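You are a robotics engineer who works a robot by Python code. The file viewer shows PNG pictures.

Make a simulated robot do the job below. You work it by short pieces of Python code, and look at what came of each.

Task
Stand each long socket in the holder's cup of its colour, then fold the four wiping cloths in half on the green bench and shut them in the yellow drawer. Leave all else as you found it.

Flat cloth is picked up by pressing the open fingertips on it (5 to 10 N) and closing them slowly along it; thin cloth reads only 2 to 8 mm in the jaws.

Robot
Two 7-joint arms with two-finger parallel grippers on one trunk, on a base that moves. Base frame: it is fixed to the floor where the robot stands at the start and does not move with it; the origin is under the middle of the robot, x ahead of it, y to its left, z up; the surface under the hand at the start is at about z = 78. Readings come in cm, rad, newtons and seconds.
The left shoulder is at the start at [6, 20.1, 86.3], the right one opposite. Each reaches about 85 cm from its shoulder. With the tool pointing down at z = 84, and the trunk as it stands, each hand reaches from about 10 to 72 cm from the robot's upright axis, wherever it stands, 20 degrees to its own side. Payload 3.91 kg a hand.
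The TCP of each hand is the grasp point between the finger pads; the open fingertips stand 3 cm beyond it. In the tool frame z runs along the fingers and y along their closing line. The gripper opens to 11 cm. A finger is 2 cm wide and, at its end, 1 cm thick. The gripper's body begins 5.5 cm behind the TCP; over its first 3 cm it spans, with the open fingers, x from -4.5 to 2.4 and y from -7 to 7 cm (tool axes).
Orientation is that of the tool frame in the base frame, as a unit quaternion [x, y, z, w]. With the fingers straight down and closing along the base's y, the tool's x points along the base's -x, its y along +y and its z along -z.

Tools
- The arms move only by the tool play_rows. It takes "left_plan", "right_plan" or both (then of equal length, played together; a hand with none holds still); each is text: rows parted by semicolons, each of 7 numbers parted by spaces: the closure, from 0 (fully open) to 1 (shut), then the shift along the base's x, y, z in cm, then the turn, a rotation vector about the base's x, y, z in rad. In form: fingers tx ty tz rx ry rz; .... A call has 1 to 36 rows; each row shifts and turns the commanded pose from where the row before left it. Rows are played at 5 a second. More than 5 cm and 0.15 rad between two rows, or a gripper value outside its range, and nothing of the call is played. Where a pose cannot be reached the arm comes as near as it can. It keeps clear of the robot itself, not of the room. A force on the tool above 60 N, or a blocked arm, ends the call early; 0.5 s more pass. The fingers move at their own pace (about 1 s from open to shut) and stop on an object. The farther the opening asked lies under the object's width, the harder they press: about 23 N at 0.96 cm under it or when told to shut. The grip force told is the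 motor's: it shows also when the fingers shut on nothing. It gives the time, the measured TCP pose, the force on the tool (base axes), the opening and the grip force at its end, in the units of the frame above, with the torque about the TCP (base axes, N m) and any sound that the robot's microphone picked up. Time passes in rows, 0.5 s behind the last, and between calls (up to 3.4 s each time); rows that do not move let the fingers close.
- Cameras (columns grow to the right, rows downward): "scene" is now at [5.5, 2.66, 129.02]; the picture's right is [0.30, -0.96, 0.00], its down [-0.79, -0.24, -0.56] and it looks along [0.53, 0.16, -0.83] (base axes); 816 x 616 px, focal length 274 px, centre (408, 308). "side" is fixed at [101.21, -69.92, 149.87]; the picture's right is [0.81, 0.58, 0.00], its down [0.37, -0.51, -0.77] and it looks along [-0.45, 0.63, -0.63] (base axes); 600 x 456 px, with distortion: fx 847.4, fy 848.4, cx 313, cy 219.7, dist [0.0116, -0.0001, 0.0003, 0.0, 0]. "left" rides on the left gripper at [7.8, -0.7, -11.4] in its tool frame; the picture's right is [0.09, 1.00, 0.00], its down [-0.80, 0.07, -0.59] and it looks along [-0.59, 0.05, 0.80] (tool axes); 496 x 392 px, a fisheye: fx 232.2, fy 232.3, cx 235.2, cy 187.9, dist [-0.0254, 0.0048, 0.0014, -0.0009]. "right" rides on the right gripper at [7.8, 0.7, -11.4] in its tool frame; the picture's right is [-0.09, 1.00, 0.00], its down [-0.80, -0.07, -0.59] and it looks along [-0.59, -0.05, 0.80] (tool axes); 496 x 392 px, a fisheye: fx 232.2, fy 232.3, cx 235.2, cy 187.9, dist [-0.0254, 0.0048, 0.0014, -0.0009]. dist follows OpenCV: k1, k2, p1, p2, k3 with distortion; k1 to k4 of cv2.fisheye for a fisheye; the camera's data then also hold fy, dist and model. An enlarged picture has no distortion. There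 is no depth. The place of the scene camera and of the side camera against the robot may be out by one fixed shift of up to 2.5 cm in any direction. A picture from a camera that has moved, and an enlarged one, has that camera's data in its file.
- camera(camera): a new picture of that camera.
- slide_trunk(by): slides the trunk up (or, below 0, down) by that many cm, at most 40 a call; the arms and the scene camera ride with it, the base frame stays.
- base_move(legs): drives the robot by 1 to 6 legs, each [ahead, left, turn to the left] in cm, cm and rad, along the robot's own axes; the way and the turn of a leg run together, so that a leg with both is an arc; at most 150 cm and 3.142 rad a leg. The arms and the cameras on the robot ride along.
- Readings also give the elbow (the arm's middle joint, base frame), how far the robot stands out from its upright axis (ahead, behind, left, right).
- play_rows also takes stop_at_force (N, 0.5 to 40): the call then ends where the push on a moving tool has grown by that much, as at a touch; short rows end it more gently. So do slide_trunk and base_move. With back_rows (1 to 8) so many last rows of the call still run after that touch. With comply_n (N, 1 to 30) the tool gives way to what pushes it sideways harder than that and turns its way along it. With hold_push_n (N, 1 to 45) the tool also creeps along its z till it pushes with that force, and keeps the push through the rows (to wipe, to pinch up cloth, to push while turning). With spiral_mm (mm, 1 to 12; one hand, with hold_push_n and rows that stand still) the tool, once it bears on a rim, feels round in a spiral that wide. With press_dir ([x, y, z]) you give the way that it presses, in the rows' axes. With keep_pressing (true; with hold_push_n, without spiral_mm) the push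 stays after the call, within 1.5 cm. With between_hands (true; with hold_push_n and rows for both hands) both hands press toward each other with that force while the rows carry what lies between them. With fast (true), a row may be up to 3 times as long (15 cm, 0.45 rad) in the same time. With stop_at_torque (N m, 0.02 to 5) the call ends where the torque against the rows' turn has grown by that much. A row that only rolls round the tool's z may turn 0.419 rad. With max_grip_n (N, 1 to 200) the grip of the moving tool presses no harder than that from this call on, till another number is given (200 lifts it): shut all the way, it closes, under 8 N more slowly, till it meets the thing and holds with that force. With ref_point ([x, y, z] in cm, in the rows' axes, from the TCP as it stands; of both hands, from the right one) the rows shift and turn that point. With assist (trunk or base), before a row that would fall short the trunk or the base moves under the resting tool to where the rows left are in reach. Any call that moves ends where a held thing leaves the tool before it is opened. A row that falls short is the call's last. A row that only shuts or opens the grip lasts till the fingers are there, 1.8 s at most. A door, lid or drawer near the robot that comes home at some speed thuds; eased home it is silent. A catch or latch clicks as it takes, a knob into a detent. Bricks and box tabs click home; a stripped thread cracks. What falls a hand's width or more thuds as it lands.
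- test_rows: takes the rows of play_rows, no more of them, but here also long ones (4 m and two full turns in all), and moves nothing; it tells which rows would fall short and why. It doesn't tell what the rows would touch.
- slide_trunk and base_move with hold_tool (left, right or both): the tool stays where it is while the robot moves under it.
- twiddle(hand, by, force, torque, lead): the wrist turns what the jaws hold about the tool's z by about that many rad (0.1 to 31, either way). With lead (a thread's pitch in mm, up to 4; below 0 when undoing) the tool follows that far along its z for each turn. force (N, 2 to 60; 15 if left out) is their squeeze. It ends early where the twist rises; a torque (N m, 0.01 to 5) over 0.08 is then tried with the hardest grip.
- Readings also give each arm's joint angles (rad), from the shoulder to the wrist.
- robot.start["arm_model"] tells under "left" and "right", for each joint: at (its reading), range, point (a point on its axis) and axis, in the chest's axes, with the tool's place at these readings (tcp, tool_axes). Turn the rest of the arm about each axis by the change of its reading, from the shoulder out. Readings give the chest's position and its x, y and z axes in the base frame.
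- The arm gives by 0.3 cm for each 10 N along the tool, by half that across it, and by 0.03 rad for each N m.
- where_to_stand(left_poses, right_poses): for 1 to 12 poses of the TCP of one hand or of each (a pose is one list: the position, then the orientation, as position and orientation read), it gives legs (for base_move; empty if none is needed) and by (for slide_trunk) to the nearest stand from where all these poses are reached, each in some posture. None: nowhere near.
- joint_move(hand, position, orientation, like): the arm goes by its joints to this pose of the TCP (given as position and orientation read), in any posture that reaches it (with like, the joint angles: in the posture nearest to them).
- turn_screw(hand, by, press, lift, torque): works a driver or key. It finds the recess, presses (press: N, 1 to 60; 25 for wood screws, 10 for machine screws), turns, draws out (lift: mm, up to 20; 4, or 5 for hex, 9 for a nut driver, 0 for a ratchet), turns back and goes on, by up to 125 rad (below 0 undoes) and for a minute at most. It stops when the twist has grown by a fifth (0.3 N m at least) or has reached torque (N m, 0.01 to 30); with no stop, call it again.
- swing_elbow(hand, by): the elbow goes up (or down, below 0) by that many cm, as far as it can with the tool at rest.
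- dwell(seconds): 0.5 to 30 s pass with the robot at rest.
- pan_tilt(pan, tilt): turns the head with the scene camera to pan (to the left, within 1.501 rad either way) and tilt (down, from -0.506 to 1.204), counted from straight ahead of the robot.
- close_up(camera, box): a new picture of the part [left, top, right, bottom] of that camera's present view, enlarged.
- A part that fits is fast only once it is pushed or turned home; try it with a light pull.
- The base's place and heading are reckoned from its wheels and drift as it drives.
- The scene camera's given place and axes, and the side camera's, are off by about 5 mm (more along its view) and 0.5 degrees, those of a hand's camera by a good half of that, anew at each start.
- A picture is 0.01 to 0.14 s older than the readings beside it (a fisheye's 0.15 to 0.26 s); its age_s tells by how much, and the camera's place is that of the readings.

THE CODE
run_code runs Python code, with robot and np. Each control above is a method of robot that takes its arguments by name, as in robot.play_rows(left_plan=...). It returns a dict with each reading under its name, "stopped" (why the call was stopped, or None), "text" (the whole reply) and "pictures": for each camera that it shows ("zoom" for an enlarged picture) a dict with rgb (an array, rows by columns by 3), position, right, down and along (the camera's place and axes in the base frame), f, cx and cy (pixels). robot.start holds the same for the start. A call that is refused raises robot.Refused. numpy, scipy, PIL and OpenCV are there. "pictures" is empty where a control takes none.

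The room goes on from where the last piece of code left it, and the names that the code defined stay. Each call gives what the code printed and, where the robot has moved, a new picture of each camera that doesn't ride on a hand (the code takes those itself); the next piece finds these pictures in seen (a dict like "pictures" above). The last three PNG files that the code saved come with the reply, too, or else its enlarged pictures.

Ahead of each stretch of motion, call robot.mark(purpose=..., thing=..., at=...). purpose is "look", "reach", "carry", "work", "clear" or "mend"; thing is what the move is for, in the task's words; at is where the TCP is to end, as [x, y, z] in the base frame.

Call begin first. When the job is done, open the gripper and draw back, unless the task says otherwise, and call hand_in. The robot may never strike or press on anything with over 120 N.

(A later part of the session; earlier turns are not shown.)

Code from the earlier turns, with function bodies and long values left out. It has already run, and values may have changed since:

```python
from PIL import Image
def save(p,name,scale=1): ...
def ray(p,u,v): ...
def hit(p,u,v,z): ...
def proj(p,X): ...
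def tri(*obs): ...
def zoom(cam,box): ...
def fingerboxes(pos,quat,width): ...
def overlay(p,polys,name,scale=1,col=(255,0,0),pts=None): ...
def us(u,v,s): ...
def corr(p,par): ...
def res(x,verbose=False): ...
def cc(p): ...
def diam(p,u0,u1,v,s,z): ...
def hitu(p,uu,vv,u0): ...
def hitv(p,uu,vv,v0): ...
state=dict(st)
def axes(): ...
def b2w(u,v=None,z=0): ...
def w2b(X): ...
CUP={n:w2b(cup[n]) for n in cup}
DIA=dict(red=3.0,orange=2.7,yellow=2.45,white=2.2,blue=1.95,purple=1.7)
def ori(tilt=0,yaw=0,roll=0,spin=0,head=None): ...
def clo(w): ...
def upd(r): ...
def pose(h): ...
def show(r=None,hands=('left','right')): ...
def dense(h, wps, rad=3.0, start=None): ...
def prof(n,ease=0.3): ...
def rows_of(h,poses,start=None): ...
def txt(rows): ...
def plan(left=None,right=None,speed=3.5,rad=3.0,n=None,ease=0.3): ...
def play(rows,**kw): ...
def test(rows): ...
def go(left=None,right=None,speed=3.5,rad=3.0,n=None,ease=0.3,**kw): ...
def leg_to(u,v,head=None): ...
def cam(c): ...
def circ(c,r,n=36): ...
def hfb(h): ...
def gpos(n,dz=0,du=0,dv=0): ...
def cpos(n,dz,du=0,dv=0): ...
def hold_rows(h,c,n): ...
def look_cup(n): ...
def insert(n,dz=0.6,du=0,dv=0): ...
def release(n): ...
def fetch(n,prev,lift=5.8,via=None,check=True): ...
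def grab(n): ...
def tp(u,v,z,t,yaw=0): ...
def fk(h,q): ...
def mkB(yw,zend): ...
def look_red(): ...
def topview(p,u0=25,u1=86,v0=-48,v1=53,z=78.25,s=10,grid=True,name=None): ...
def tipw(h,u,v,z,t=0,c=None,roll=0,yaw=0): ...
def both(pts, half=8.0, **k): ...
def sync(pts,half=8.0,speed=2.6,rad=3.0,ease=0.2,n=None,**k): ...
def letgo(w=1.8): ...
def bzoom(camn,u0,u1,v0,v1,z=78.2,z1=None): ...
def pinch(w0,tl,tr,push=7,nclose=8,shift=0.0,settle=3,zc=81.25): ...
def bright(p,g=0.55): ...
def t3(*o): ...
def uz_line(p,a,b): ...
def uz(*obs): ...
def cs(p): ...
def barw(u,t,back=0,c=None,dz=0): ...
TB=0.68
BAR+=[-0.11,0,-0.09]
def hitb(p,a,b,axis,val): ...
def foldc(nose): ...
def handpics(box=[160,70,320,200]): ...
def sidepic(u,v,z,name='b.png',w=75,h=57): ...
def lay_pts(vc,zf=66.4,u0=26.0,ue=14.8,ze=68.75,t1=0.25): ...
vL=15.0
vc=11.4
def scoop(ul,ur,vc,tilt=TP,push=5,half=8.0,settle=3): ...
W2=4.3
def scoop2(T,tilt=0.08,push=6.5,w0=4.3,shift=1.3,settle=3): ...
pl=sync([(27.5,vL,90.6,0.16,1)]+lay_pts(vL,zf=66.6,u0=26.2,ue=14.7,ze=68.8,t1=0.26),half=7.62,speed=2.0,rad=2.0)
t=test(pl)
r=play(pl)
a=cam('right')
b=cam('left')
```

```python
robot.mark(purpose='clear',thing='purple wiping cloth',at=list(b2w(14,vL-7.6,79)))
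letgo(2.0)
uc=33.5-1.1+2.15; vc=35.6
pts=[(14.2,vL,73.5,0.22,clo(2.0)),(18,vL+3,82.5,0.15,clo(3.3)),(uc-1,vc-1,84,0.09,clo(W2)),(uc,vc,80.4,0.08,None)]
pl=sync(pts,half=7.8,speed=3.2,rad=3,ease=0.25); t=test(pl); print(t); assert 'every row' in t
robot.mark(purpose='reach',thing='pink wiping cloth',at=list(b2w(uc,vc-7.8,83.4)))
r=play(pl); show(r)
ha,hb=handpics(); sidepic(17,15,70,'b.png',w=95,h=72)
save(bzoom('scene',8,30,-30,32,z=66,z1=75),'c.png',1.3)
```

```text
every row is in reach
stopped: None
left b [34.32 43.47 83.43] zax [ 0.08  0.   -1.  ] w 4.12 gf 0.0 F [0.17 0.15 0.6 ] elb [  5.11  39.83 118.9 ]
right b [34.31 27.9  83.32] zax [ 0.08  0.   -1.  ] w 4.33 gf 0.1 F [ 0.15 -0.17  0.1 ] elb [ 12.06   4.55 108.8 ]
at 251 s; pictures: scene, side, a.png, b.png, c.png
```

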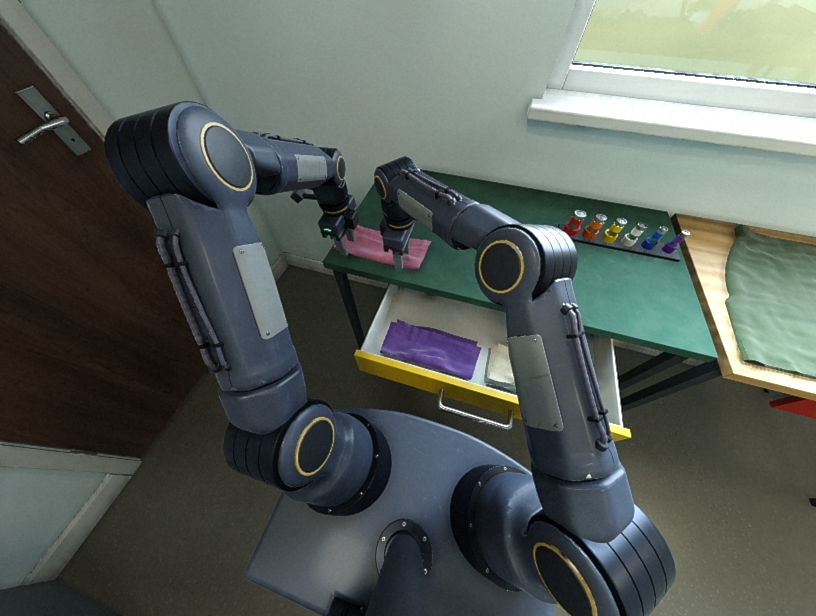

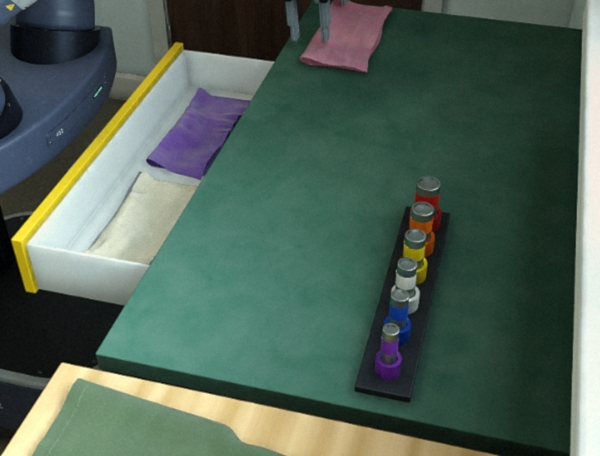

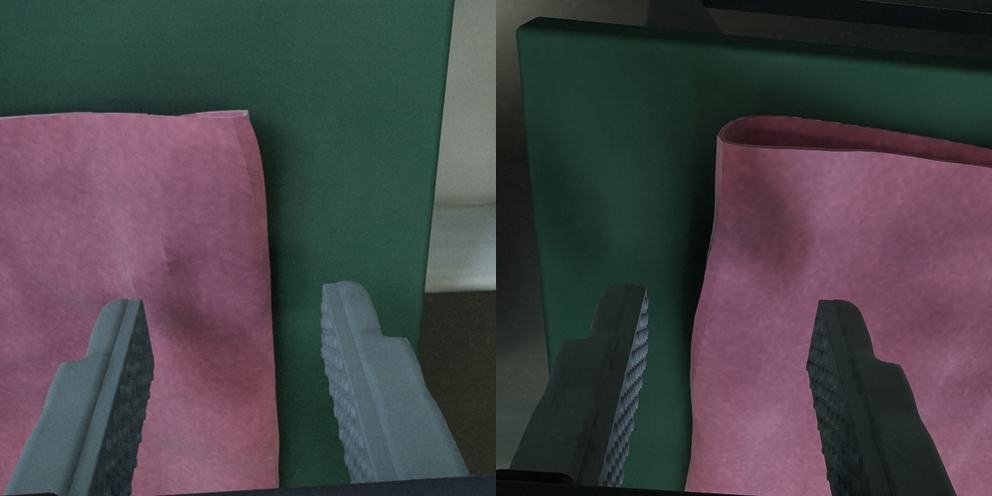

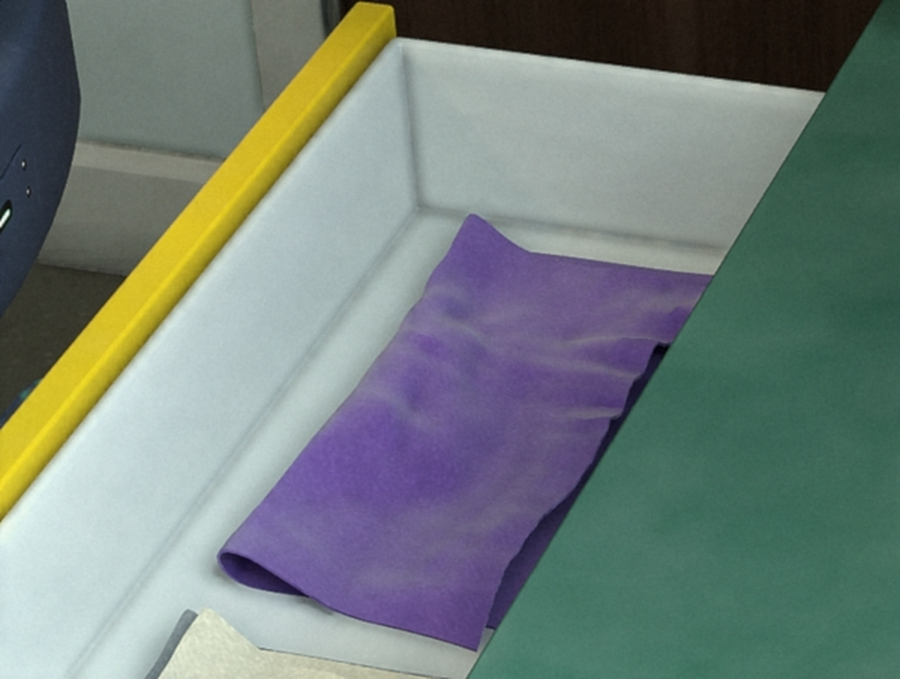

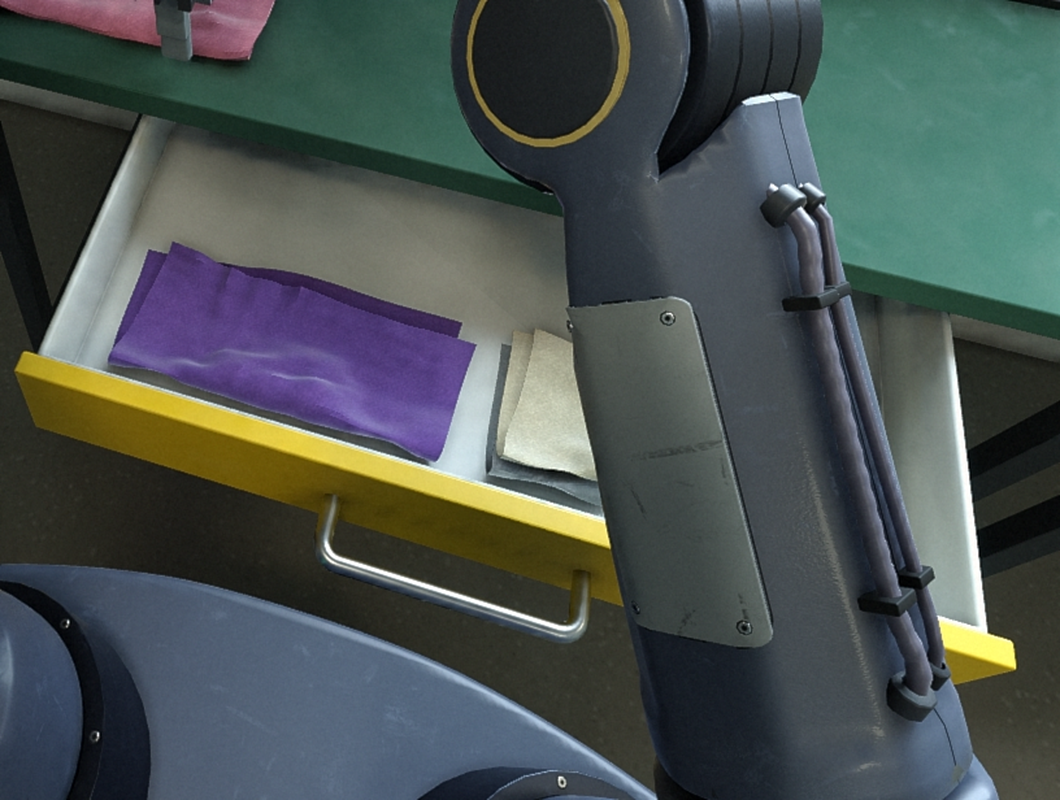

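```python
robot.mark(purpose='reach',thing='pink wiping cloth',at=list(b2w(uc+1.3,vc-7.7,81.2)))
r=scoop2({'left':(uc,vc+7.8),'right':(uc,vc-7.8)},shift=1.45)
ha,hb=handpics(); sidepic(39,30,79,'b.png',w=70,h=53)
```

```text
stopped: None
left b [35.67 43.18 81.21] zax [ 0.08  0.   -1.  ] w 0.68 gf 7.5 F [-4.31 -0.05  6.2 ] elb [  7.14  39.8  117.4 ]
right b [35.62 28.05 81.21] zax [ 0.07  0.   -1.  ] w 0.7 gf 6.8 F [-4.43  1.29  6.6 ] elb [ 12.98   5.27 106.6 ]
at 256 s; pictures: scene, side, a.png, b.png
```

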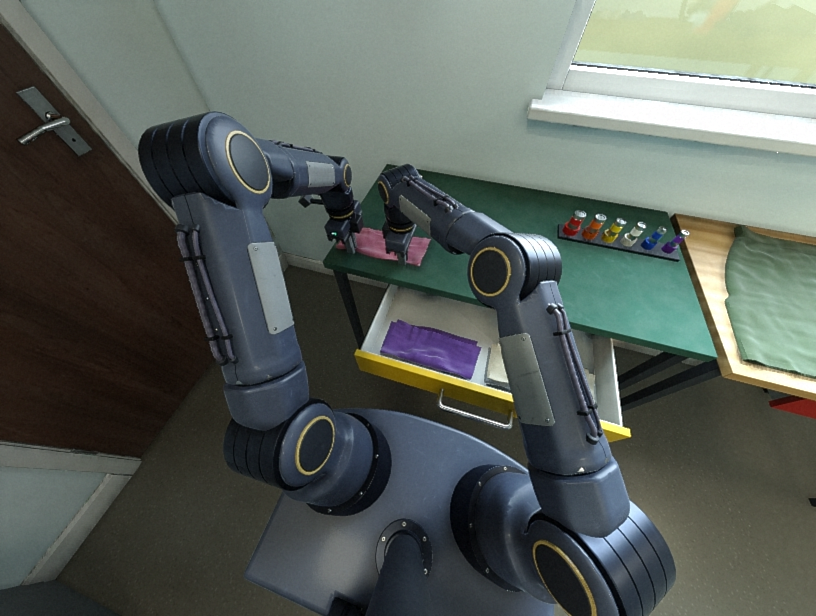

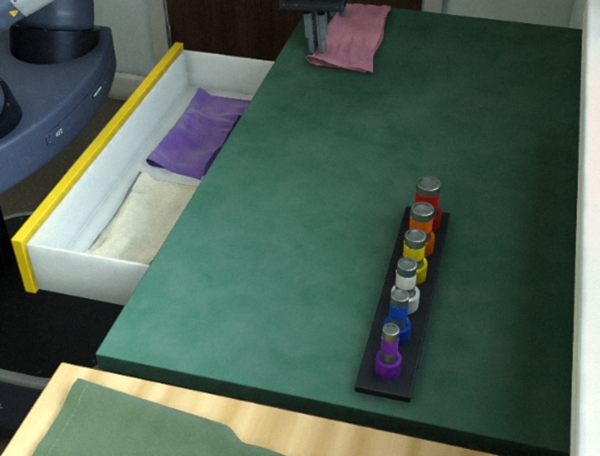

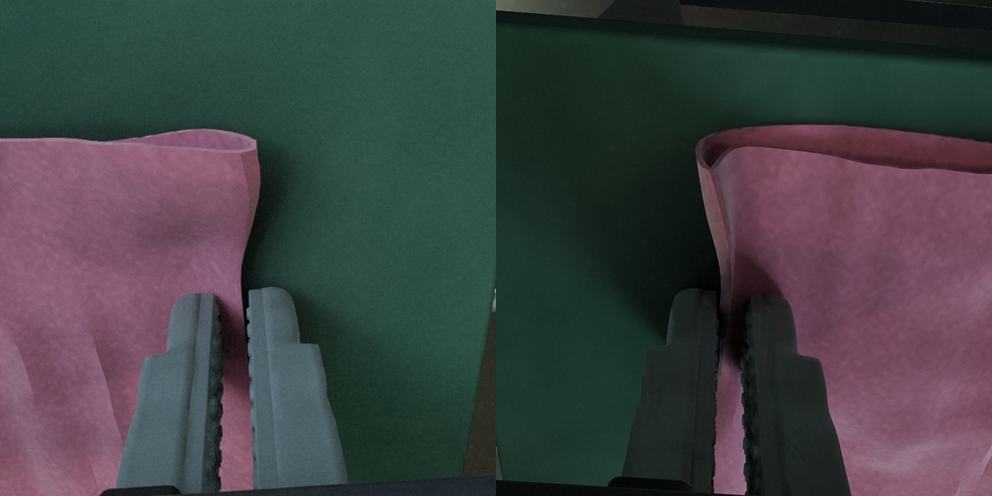

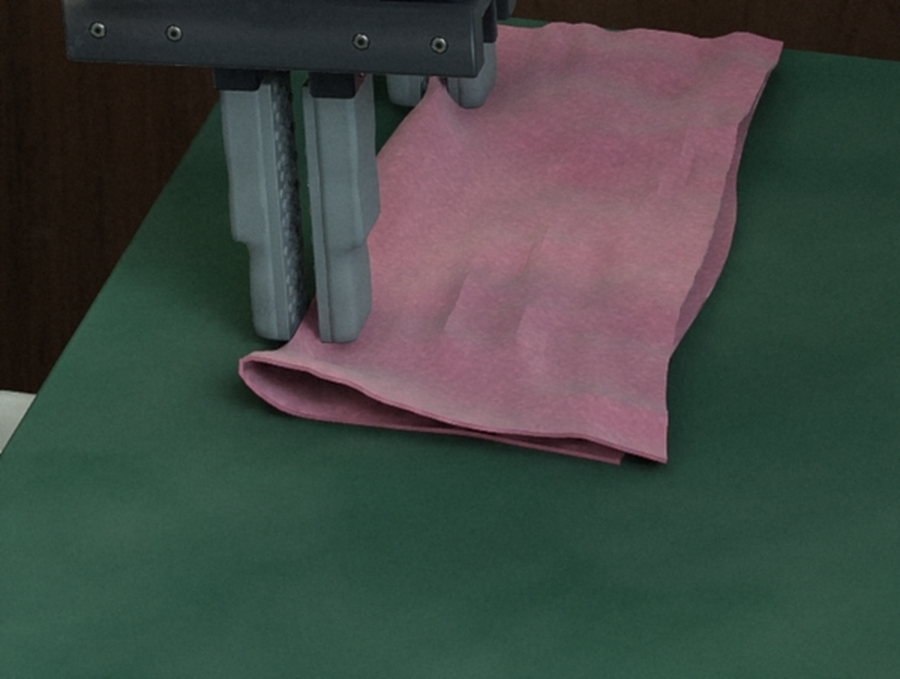

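```python
robot.mark(purpose='carry',thing='pink wiping cloth',at=list(b2w(14.3,vL-7.6,72.2)))
pl=sync([(35.6,vc,82,0.08,1),(34,vc-3,90.8,0.14,1)],half=7.5,speed=1.5,rad=2.5)
for h in pl: pl[h]=[[1,0,0,0,0,0,0]]*1+pl[h]
t=test(pl); print(t); assert 'every row' in t
r=play(pl); show(r)
a=cam('right'); b=cam('left'); Image.fromarray(np.hstack([a['rgb'],b['rgb']])).resize((1488,588),Image.LANCZOS).save('c.png')
save(bzoom('scene',31,38,17,49,z=78,z1=95),'b.png',1.2)
```

```text
every row is in reach
stopped: None
left b [33.67 40.13 93.61] zax [ 0.14 -0.   -0.99] w 0.23 gf 23.0 F [0.2  0.24 0.5 ] elb [  0.39  38.98 121.8 ]
right b [33.82 25.   93.49] zax [ 0.14 -0.01 -0.99] w 0.2 gf 23.2 F [ 0.19 -0.07  0.  ] elb [  9.6    2.07 113.9 ]
at 260 s; pictures: scene, side, c.png, b.png
```

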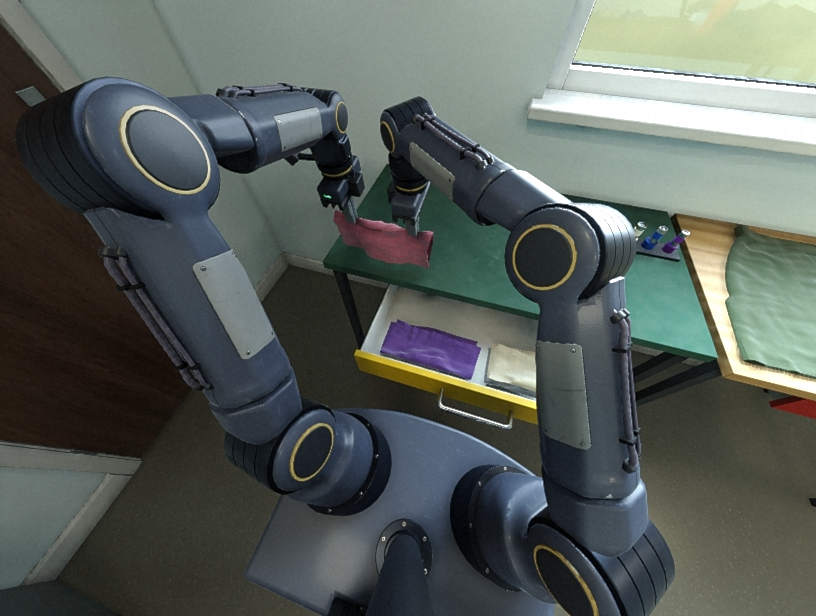

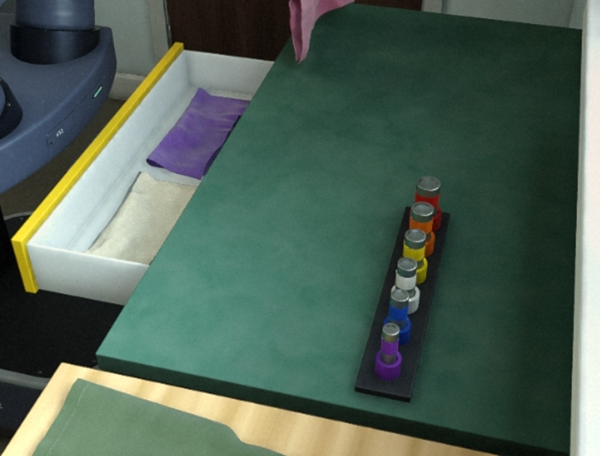

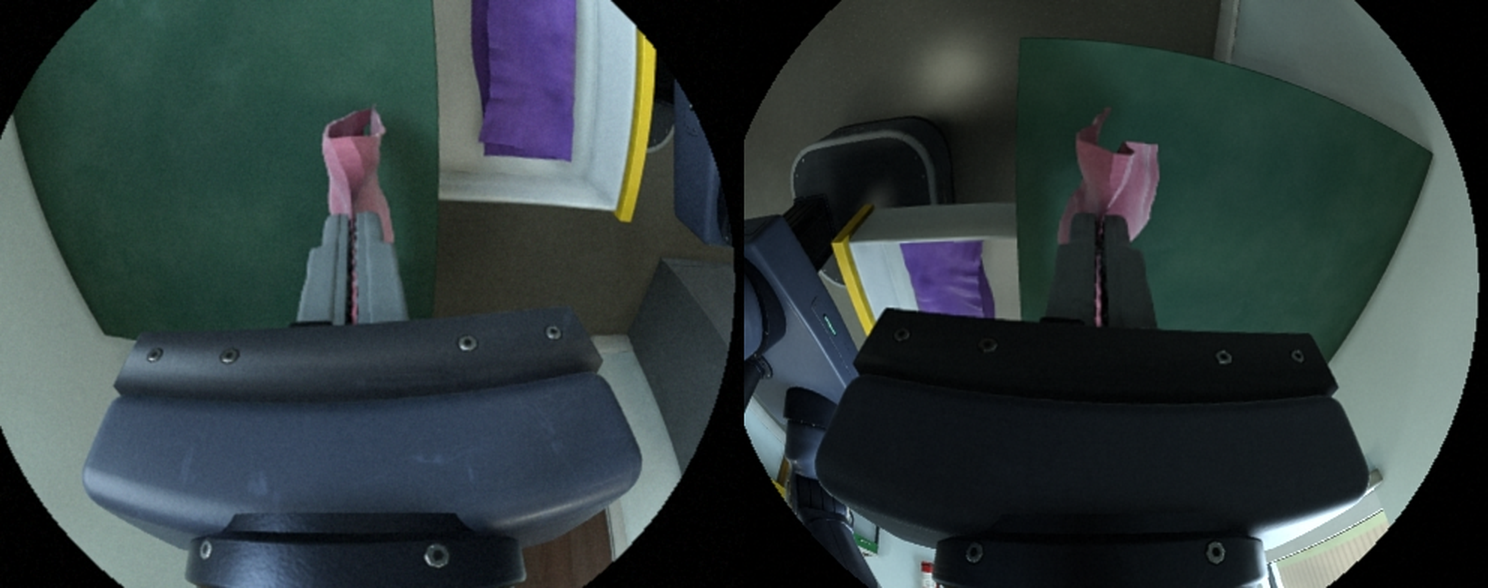

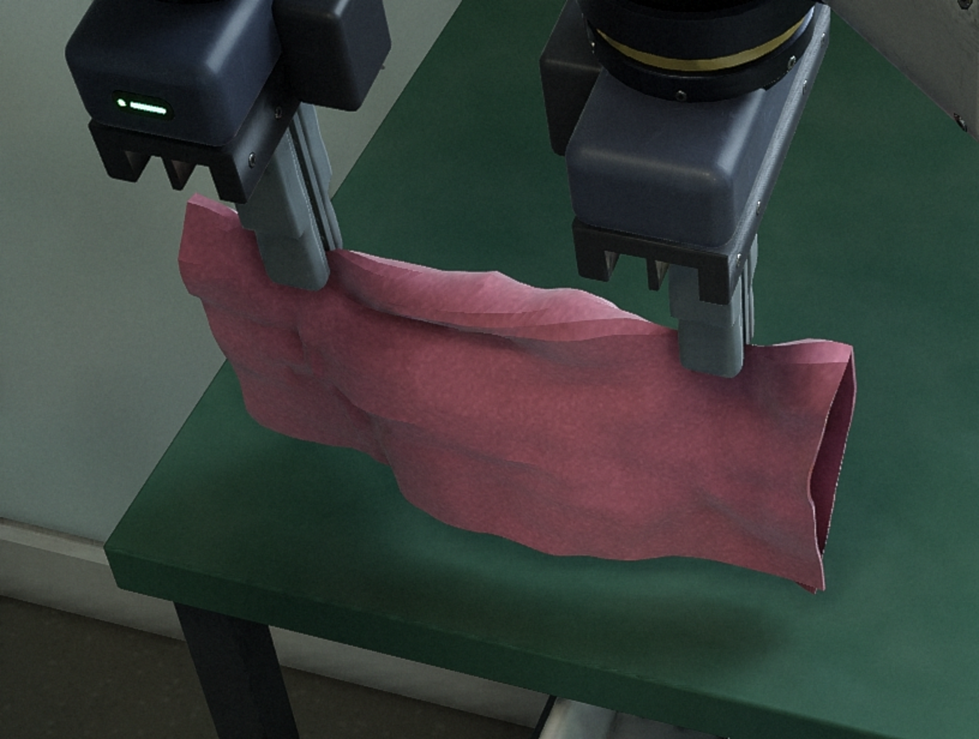

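```python
pl=sync([(27.5,vL+4,90.7,0.16,1),(26.2,vL,88.8,0.16,1)]+lay_pts(vL,zf=66.9,u0=26.1,ue=15.1,ze=69.3,t1=0.3),half=7.62,speed=2.0,rad=2.0)
print(len(pl['left'])); t=test(pl); print(t); assert 'every row' in t
r=play(pl); show(r)
sidepic(17,15,70,'a.png',w=95,h=72)
a=cam('right'); b=cam('left'); Image.fromarray(np.hstack([a['rgb'],b['rgb']])).resize((1488,588),Image.LANCZOS).save('c.png')
```

```text
27
every row is in reach
stopped: None
left b [14.13 22.64 72.16] zax [ 0.3   0.   -0.96] w 0.23 gf 23.0 F [0.42 0.26 1.1 ] elb [ -0.09  18.9  121.7 ]
right b [14.11  7.35 72.15] zax [ 0.29  0.   -0.96] w 0.2 gf 23.3 F [0.13 0.06 0.2 ] elb [  0.12   0.59 121.3 ]
at 267 s; pictures: scene, side, a.png, c.png
```

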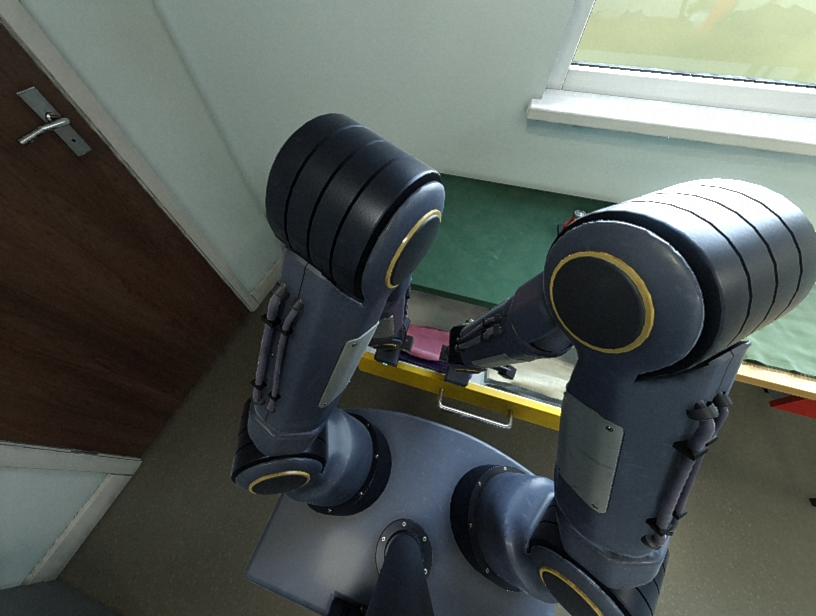

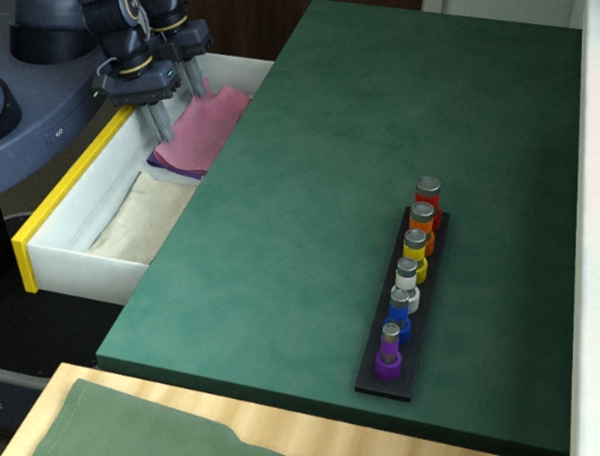

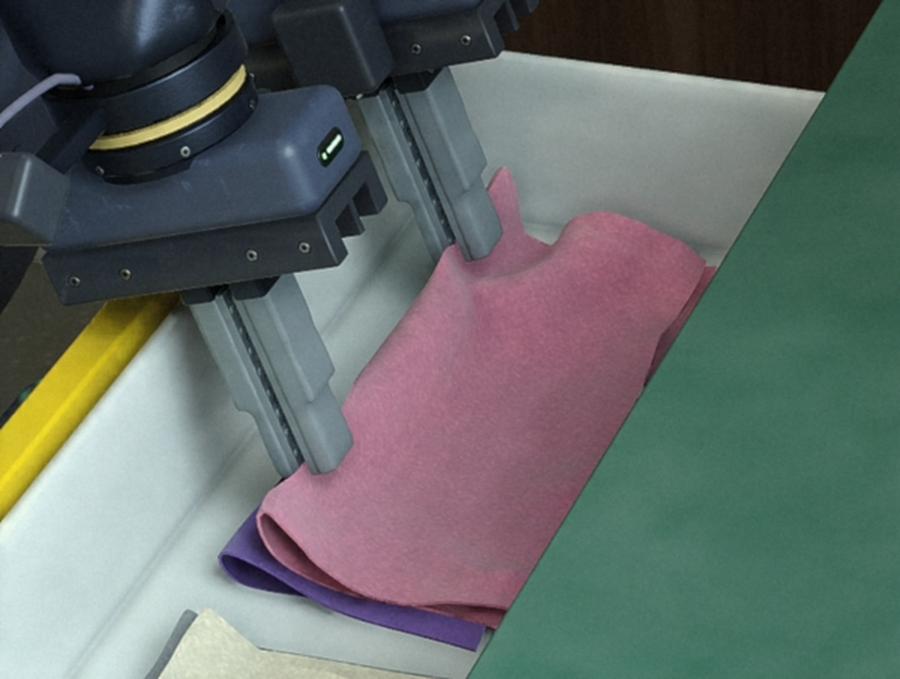

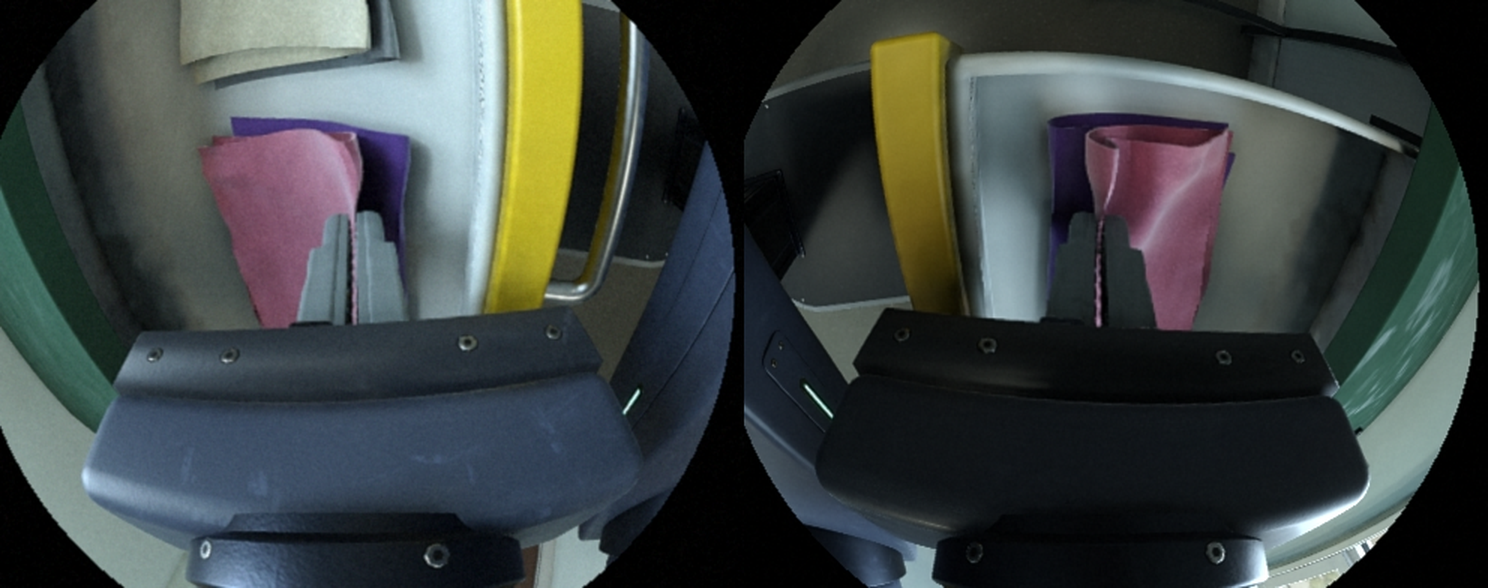

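```python
robot.mark(purpose='clear',thing='pink wiping cloth',at=list(b2w(14,vL-7.6,79)))
letgo(2.0)
wl=[tipw('left',14.4,vL+7.6,74,0.26,clo(2.0)),tipw('left',16,vL+12,84,0.2,clo(5)),tipw('left',18,42,88,0.1,clo(11))]
wr=[tipw('right',14.4,vL-7.6,74,0.26,clo(2.0)),tipw('right',13,5.5,80.5,0.15,clo(2.4)),tipw('right',3.9,2.5,79.5,0.07,clo(2.8))]
pl=plan(wl,wr,speed=3.0,rad=2.5,ease=0.25)
f,L=dense('right',[barw(3.45,0.07,dz=0.25),barw(11,0.35,dz=0.15),barw(19,0.6),barw(27,0.68)],1,start=(wr[-1][0],wr[-1][1],1))
more=rows_of('right',[f(t*L) for t in np.linspace(0,1,15)[1:]],start=wr[-1][:2])
print(test({'right':pl['right']+more}))
t=test(pl); print(t); assert 'every row' in t
robot.mark(purpose='reach',thing='yellow drawer',at=list(barw(3.45,0.07)[0]))
r=play(pl); show(r)
sidepic(17,2,70,'b.png',w=140,h=106)
P2=bzoom('scene',8,30,-30,32,z=66,z1=75); save(P2,'c.png',1.3)
a=cam('right'); b=cam('left'); Image.fromarray(np.hstack([a['rgb'],b['rgb']])).resize((1488,588),Image.LANCZOS).save('a.png')
```

```text
every row is in reach
every row is in reach
stopped: None
left b [17.65 42.1  90.98] zax [ 0.11  0.   -0.99] w 11.0 gf 0.1 F [0.07 0.19 0.7 ] elb [-13.16  41.11 124.1 ]
right b [ 3.68  2.49 82.47] zax [ 0.08  0.   -1.  ] w 2.75 gf 0.0 F [-0.07 -0.19  0.2 ] elb [ -7.45 -17.6  125.  ]
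at 271 s; pictures: scene, side, b.png, c.png, a.png
```

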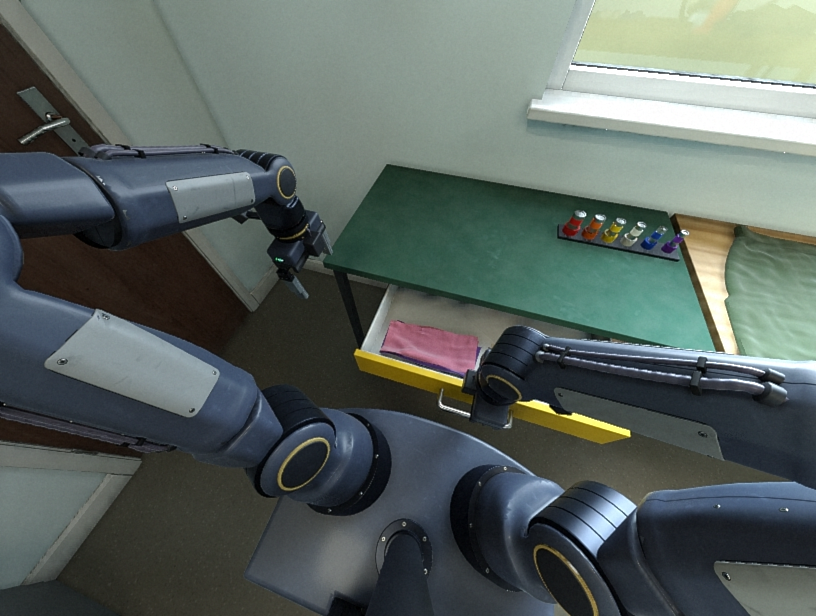

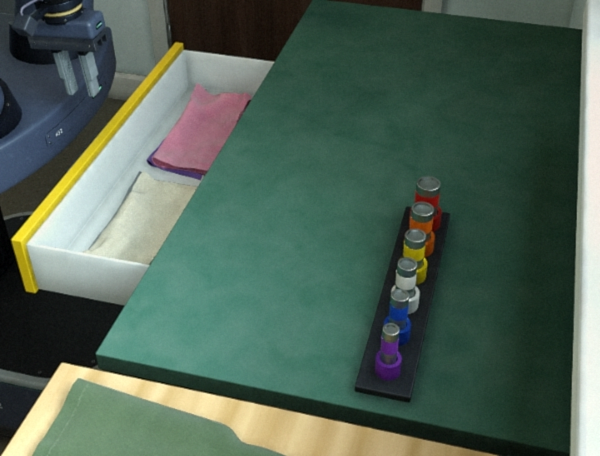

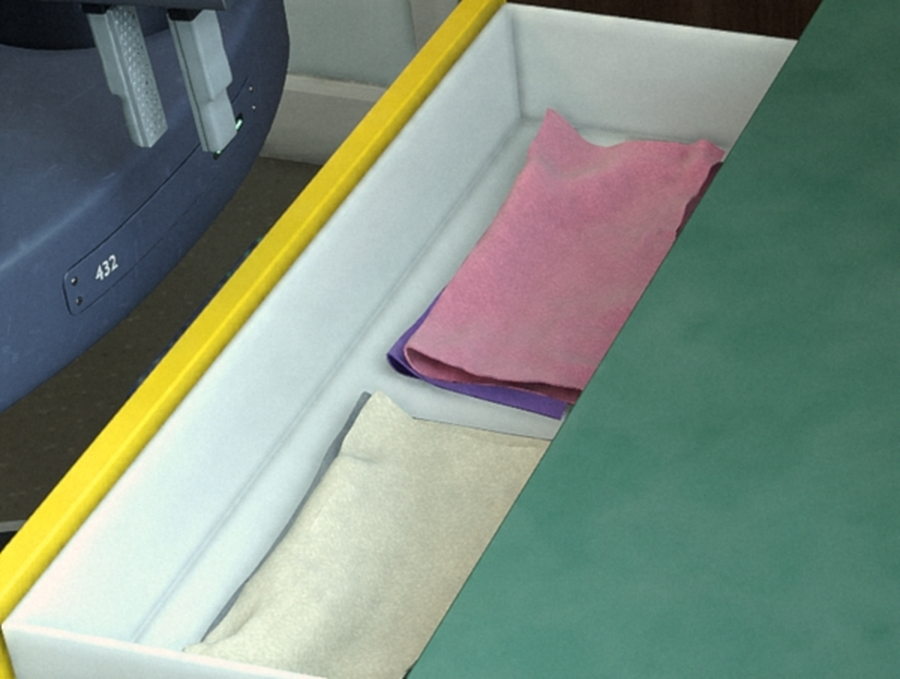

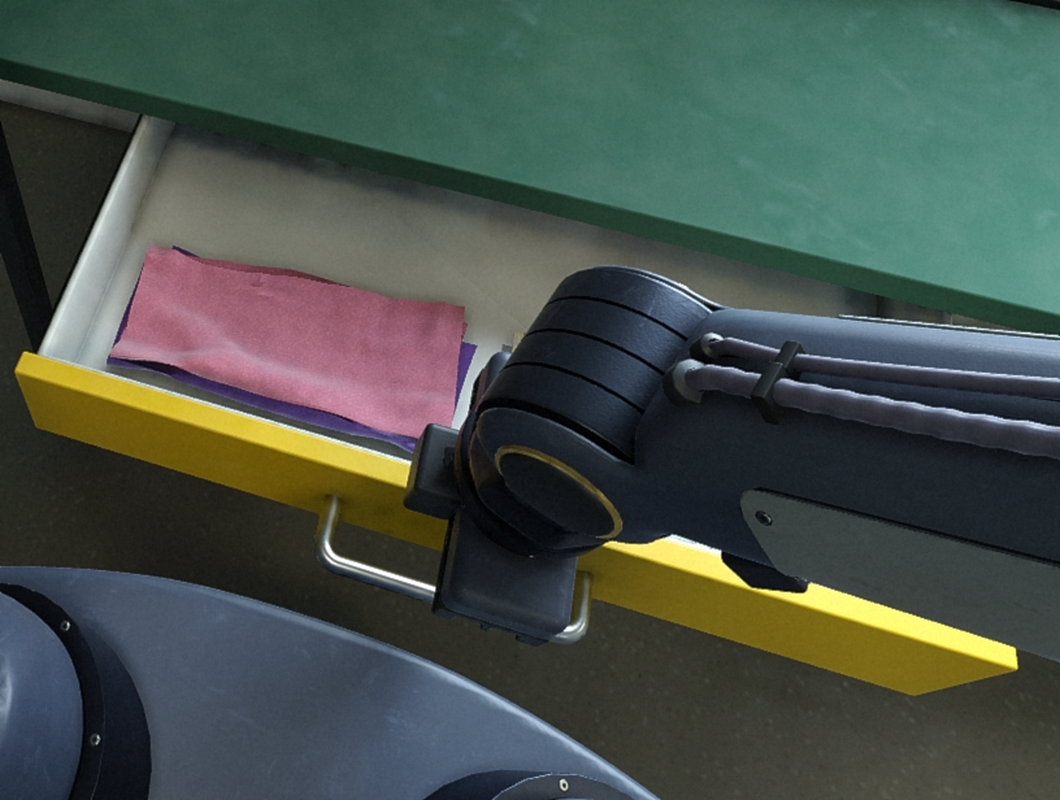

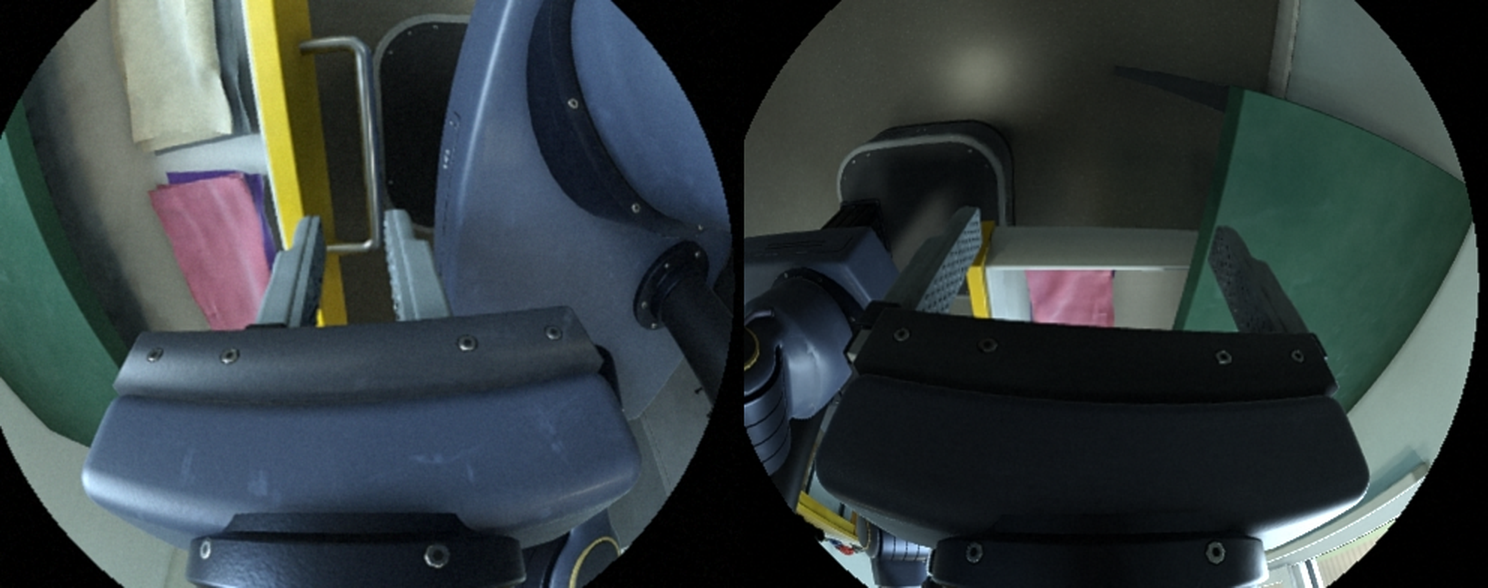

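```python
r=go(right=[barw(3.5,0.07,dz=0.2,c=clo(2.8))],speed=2.2); show(r,['right'])
Nr=cam('right'); save(Nr,'a.png',1.6)
assert r['stopped'] is None and np.linalg.norm(state['right_force'])<3
robot.mark(purpose='work',thing='yellow drawer',at=list(barw(BAR[0],TB)[0]))
r=play(hold_rows('right',1,1)); show(r,['right'])
assert 0.9<state['right_width']<1.5
pl=plan(right=[barw(11,0.33,dz=0.15,c=1),barw(19,0.6,dz=0.08),barw(25.3,TB,dz=0.05)],speed=1.6,rad=3,ease=0.3); t=test(pl); print(t); assert 'every row' in t
r=play(pl); show(r,['right']); print(r['text'][-200:])
save(cam('right'),'b.png',1.6)
```

```text
stopped: None
right b [ 3.34  2.5  71.53] zax [ 0.07 -0.   -1.  ] w 2.75 gf 0.1 F [ 0.11 -0.26 -0.1 ] elb [  0.12  -3.59 122.6 ]
stopped: None
right b [ 3.48  2.47 71.57] zax [ 0.07 -0.   -1.  ] w 1.18 gf 23.2 F [ 2.35 -1.12  1.  ] elb [  0.27  -3.75 122.6 ]
every row is in reach
stopped: None
right b [24.01  2.48 71.01] zax [ 0.62 -0.   -0.79] w 1.18 gf 23.6 F [-8.55 -1.31  0.2 ] elb [ -5.52  17.89 108.4 ]
 1.93, 0.37]
stands out: [46.0, 29.0, 43.0, 29.0]
chest position: [-21.01, 2.23, 92.3]
chest axes: [[0.933, 0.36, -0.0007], [-0.36, 0.933, -0.0011], [0.0003, 0.0013, 1.0]]
head pan, tilt: [0.3, 0.977]
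at 278 s; pictures: scene, side, a.png, b.png
```

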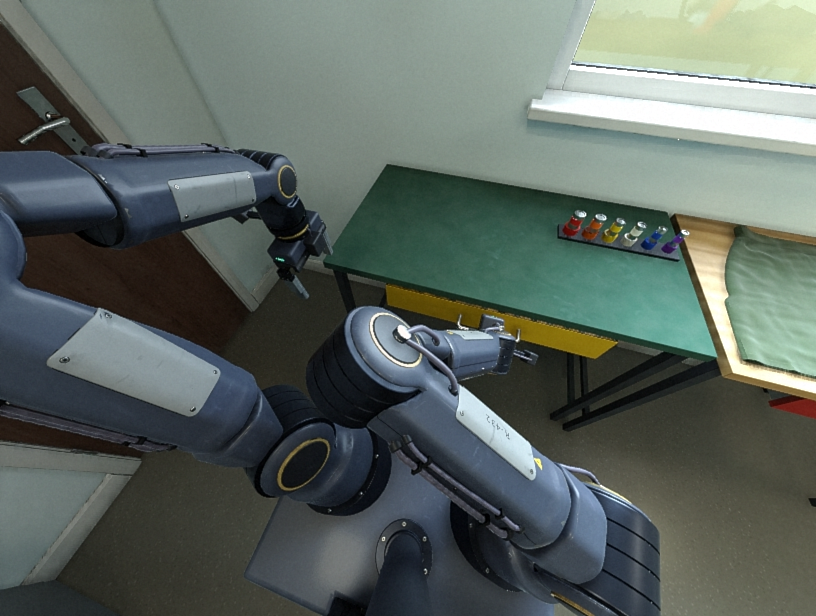

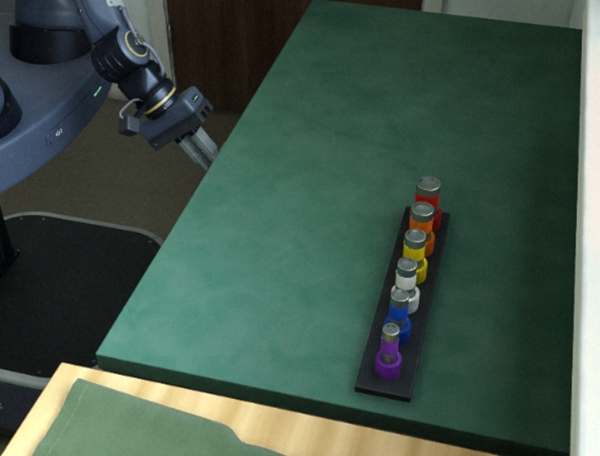

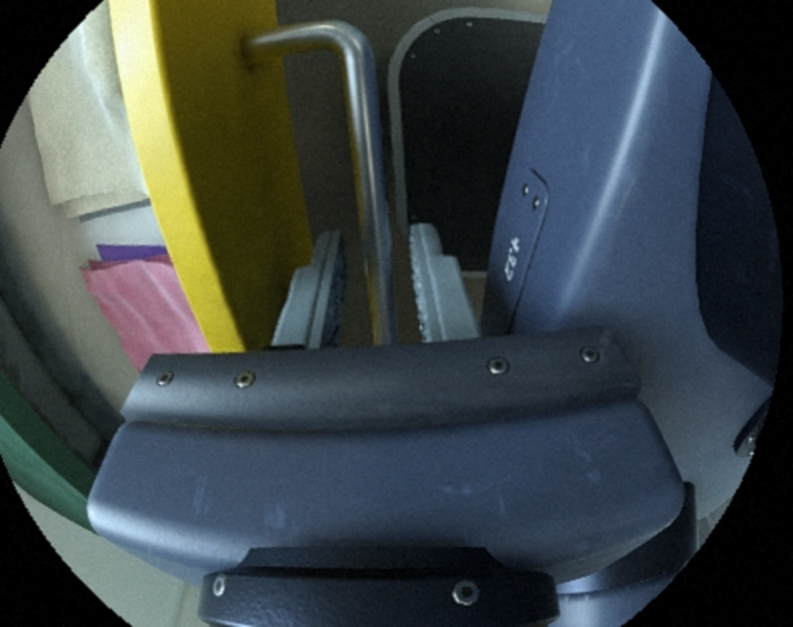

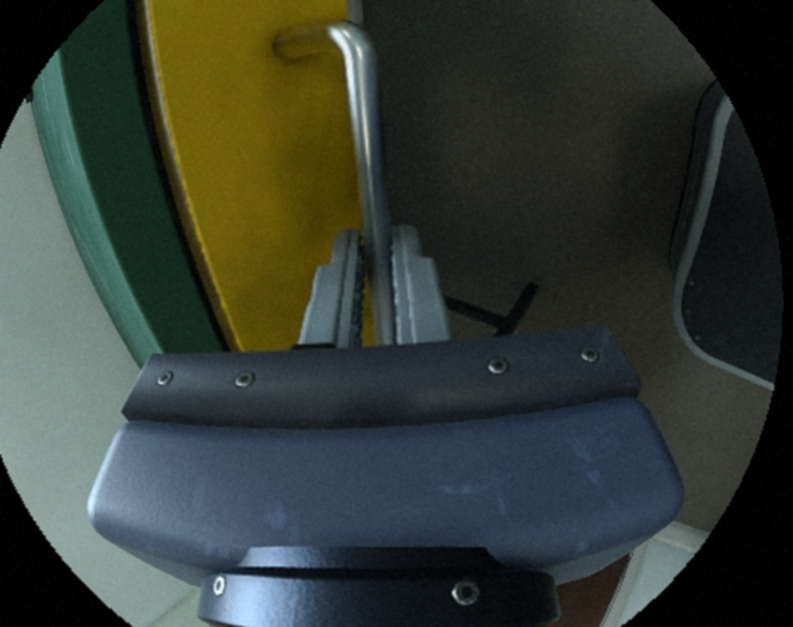

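```python
du=axes()[0]
rows={'right':[[1,*(du*s),0,0,0] for s in [0.45,0.45,0.4,0.35,0.3,0.25,0.2,0.2,0.2,0.2]]}
r=play(rows,stop_at_force=10); show(r,['right']); print([l for l in r['text'].split('\n') if 'sound' in l or 'heard' in l or 'click' in l])
Nr=cam('right'); save(Nr,'a.png',2)
```

```text
stopped: stopped in row 10 (right hand): the force on the tool changed by as much as was asked; the commanded pose now lies on the row's line, as far along as the tool got
right b [26.24  2.49 71.01] zax [ 0.61 -0.   -0.79] w 1.18 gf 22.3 F [-2.67 -1.65  0.  ] elb [ -3.5  17.  108.9]
[]
at 280 s; pictures: scene, side, a.png
```

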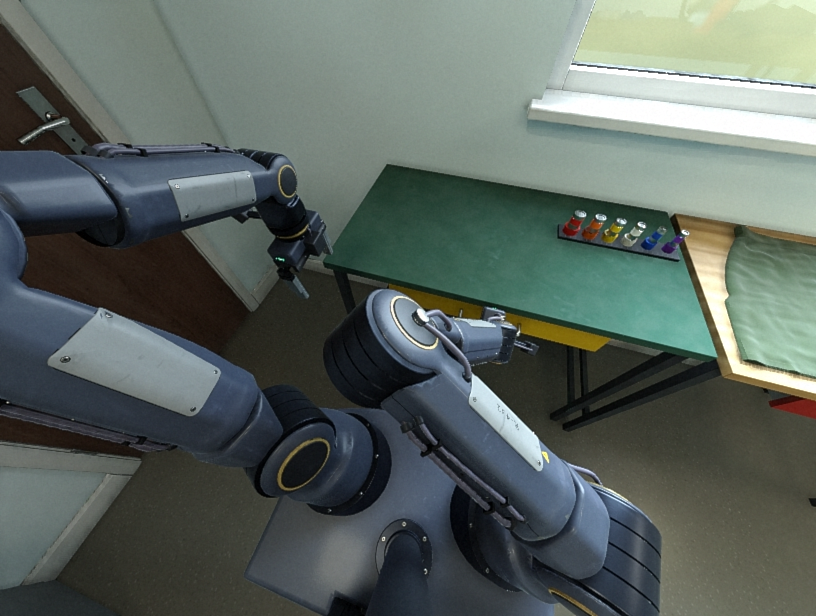

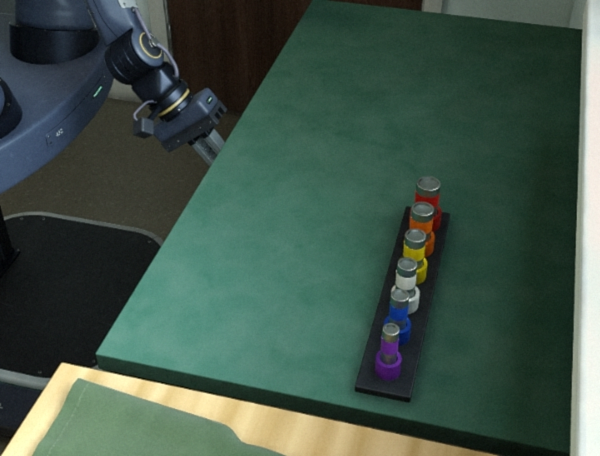

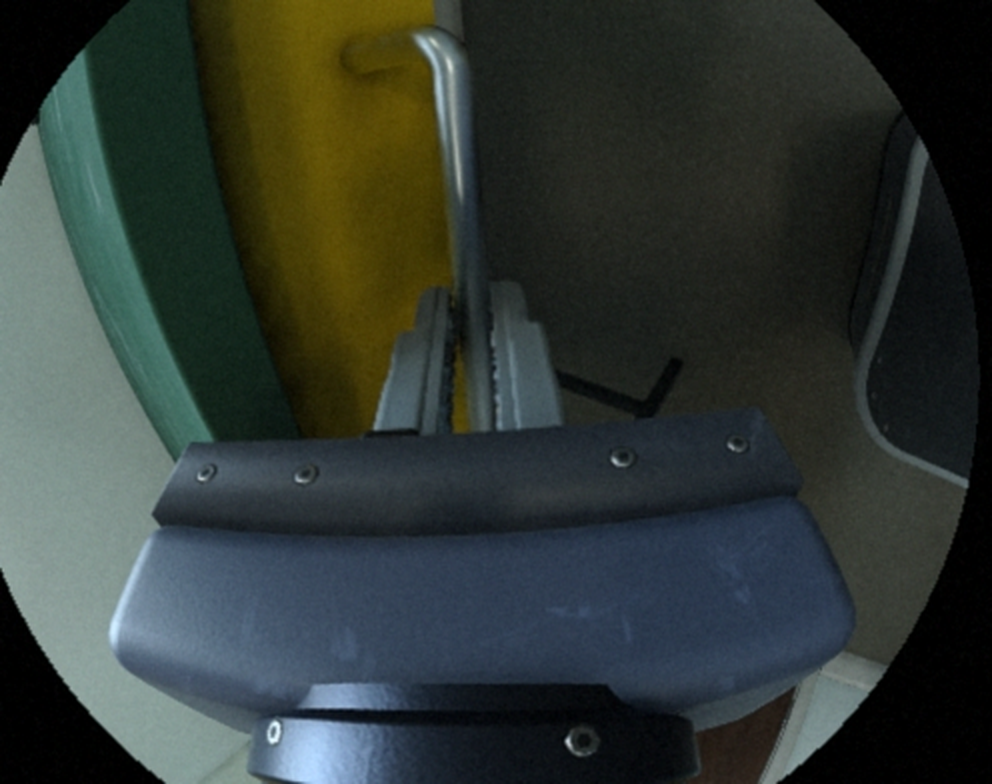

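```python
p,R=pose('right'); zt=R.apply([0,0,1])
wr=[(p-5.5*zt,R,clo(4.0)),(b2w(17,-8,86),ori(0.35,spin=np.pi/2),clo(11))]
robot.mark(purpose='clear',thing='yellow drawer',at=list(wr[-1][0]))
r=play(hold_rows('right',clo(3.6),1))
pl=plan(right=wr,speed=2.4,rad=2.5); t=test(pl); print(t); assert 'every row' in t
r=play(pl); show(r)
Fz=bzoom('scene',24,33,-32,34,z=64,z1=78); overlay(Fz,[np.array([b2w(26.9,v,70.1) for v in(-6,9)]),np.array([b2w(31.2,v,65.5) for v in(-28,30.5)])],'a.png',1.2)
Gs=bzoom('scene',58,65,-45,-12,z=78,z1=86); save(Gs,'b.png',1.2)
Sz=cs(zoom('side',[330,170,500,405])); overlay(Sz,[circ(b2w(*CUP[n][:2],85.26),DIA[n]/2) for n in CUP],'c.png',1.6)
```

```text
every row is in reach
stopped: None
left b [17.72 42.   90.99] zax [ 0.1 -0.  -1. ] w 11.0 gf 0.0 F [0.11 0.28 0.6 ] elb [-12.97  41.03 124.1 ]
right b [17.07 -8.09 85.98] zax [ 0.35  0.   -0.94] w 10.78 gf 0.1 F [ 0.08 -0.35  0.  ] elb [-11.14 -20.79 124.6 ]
at 285 s; pictures: scene, side, a.png, b.png, c.png
```

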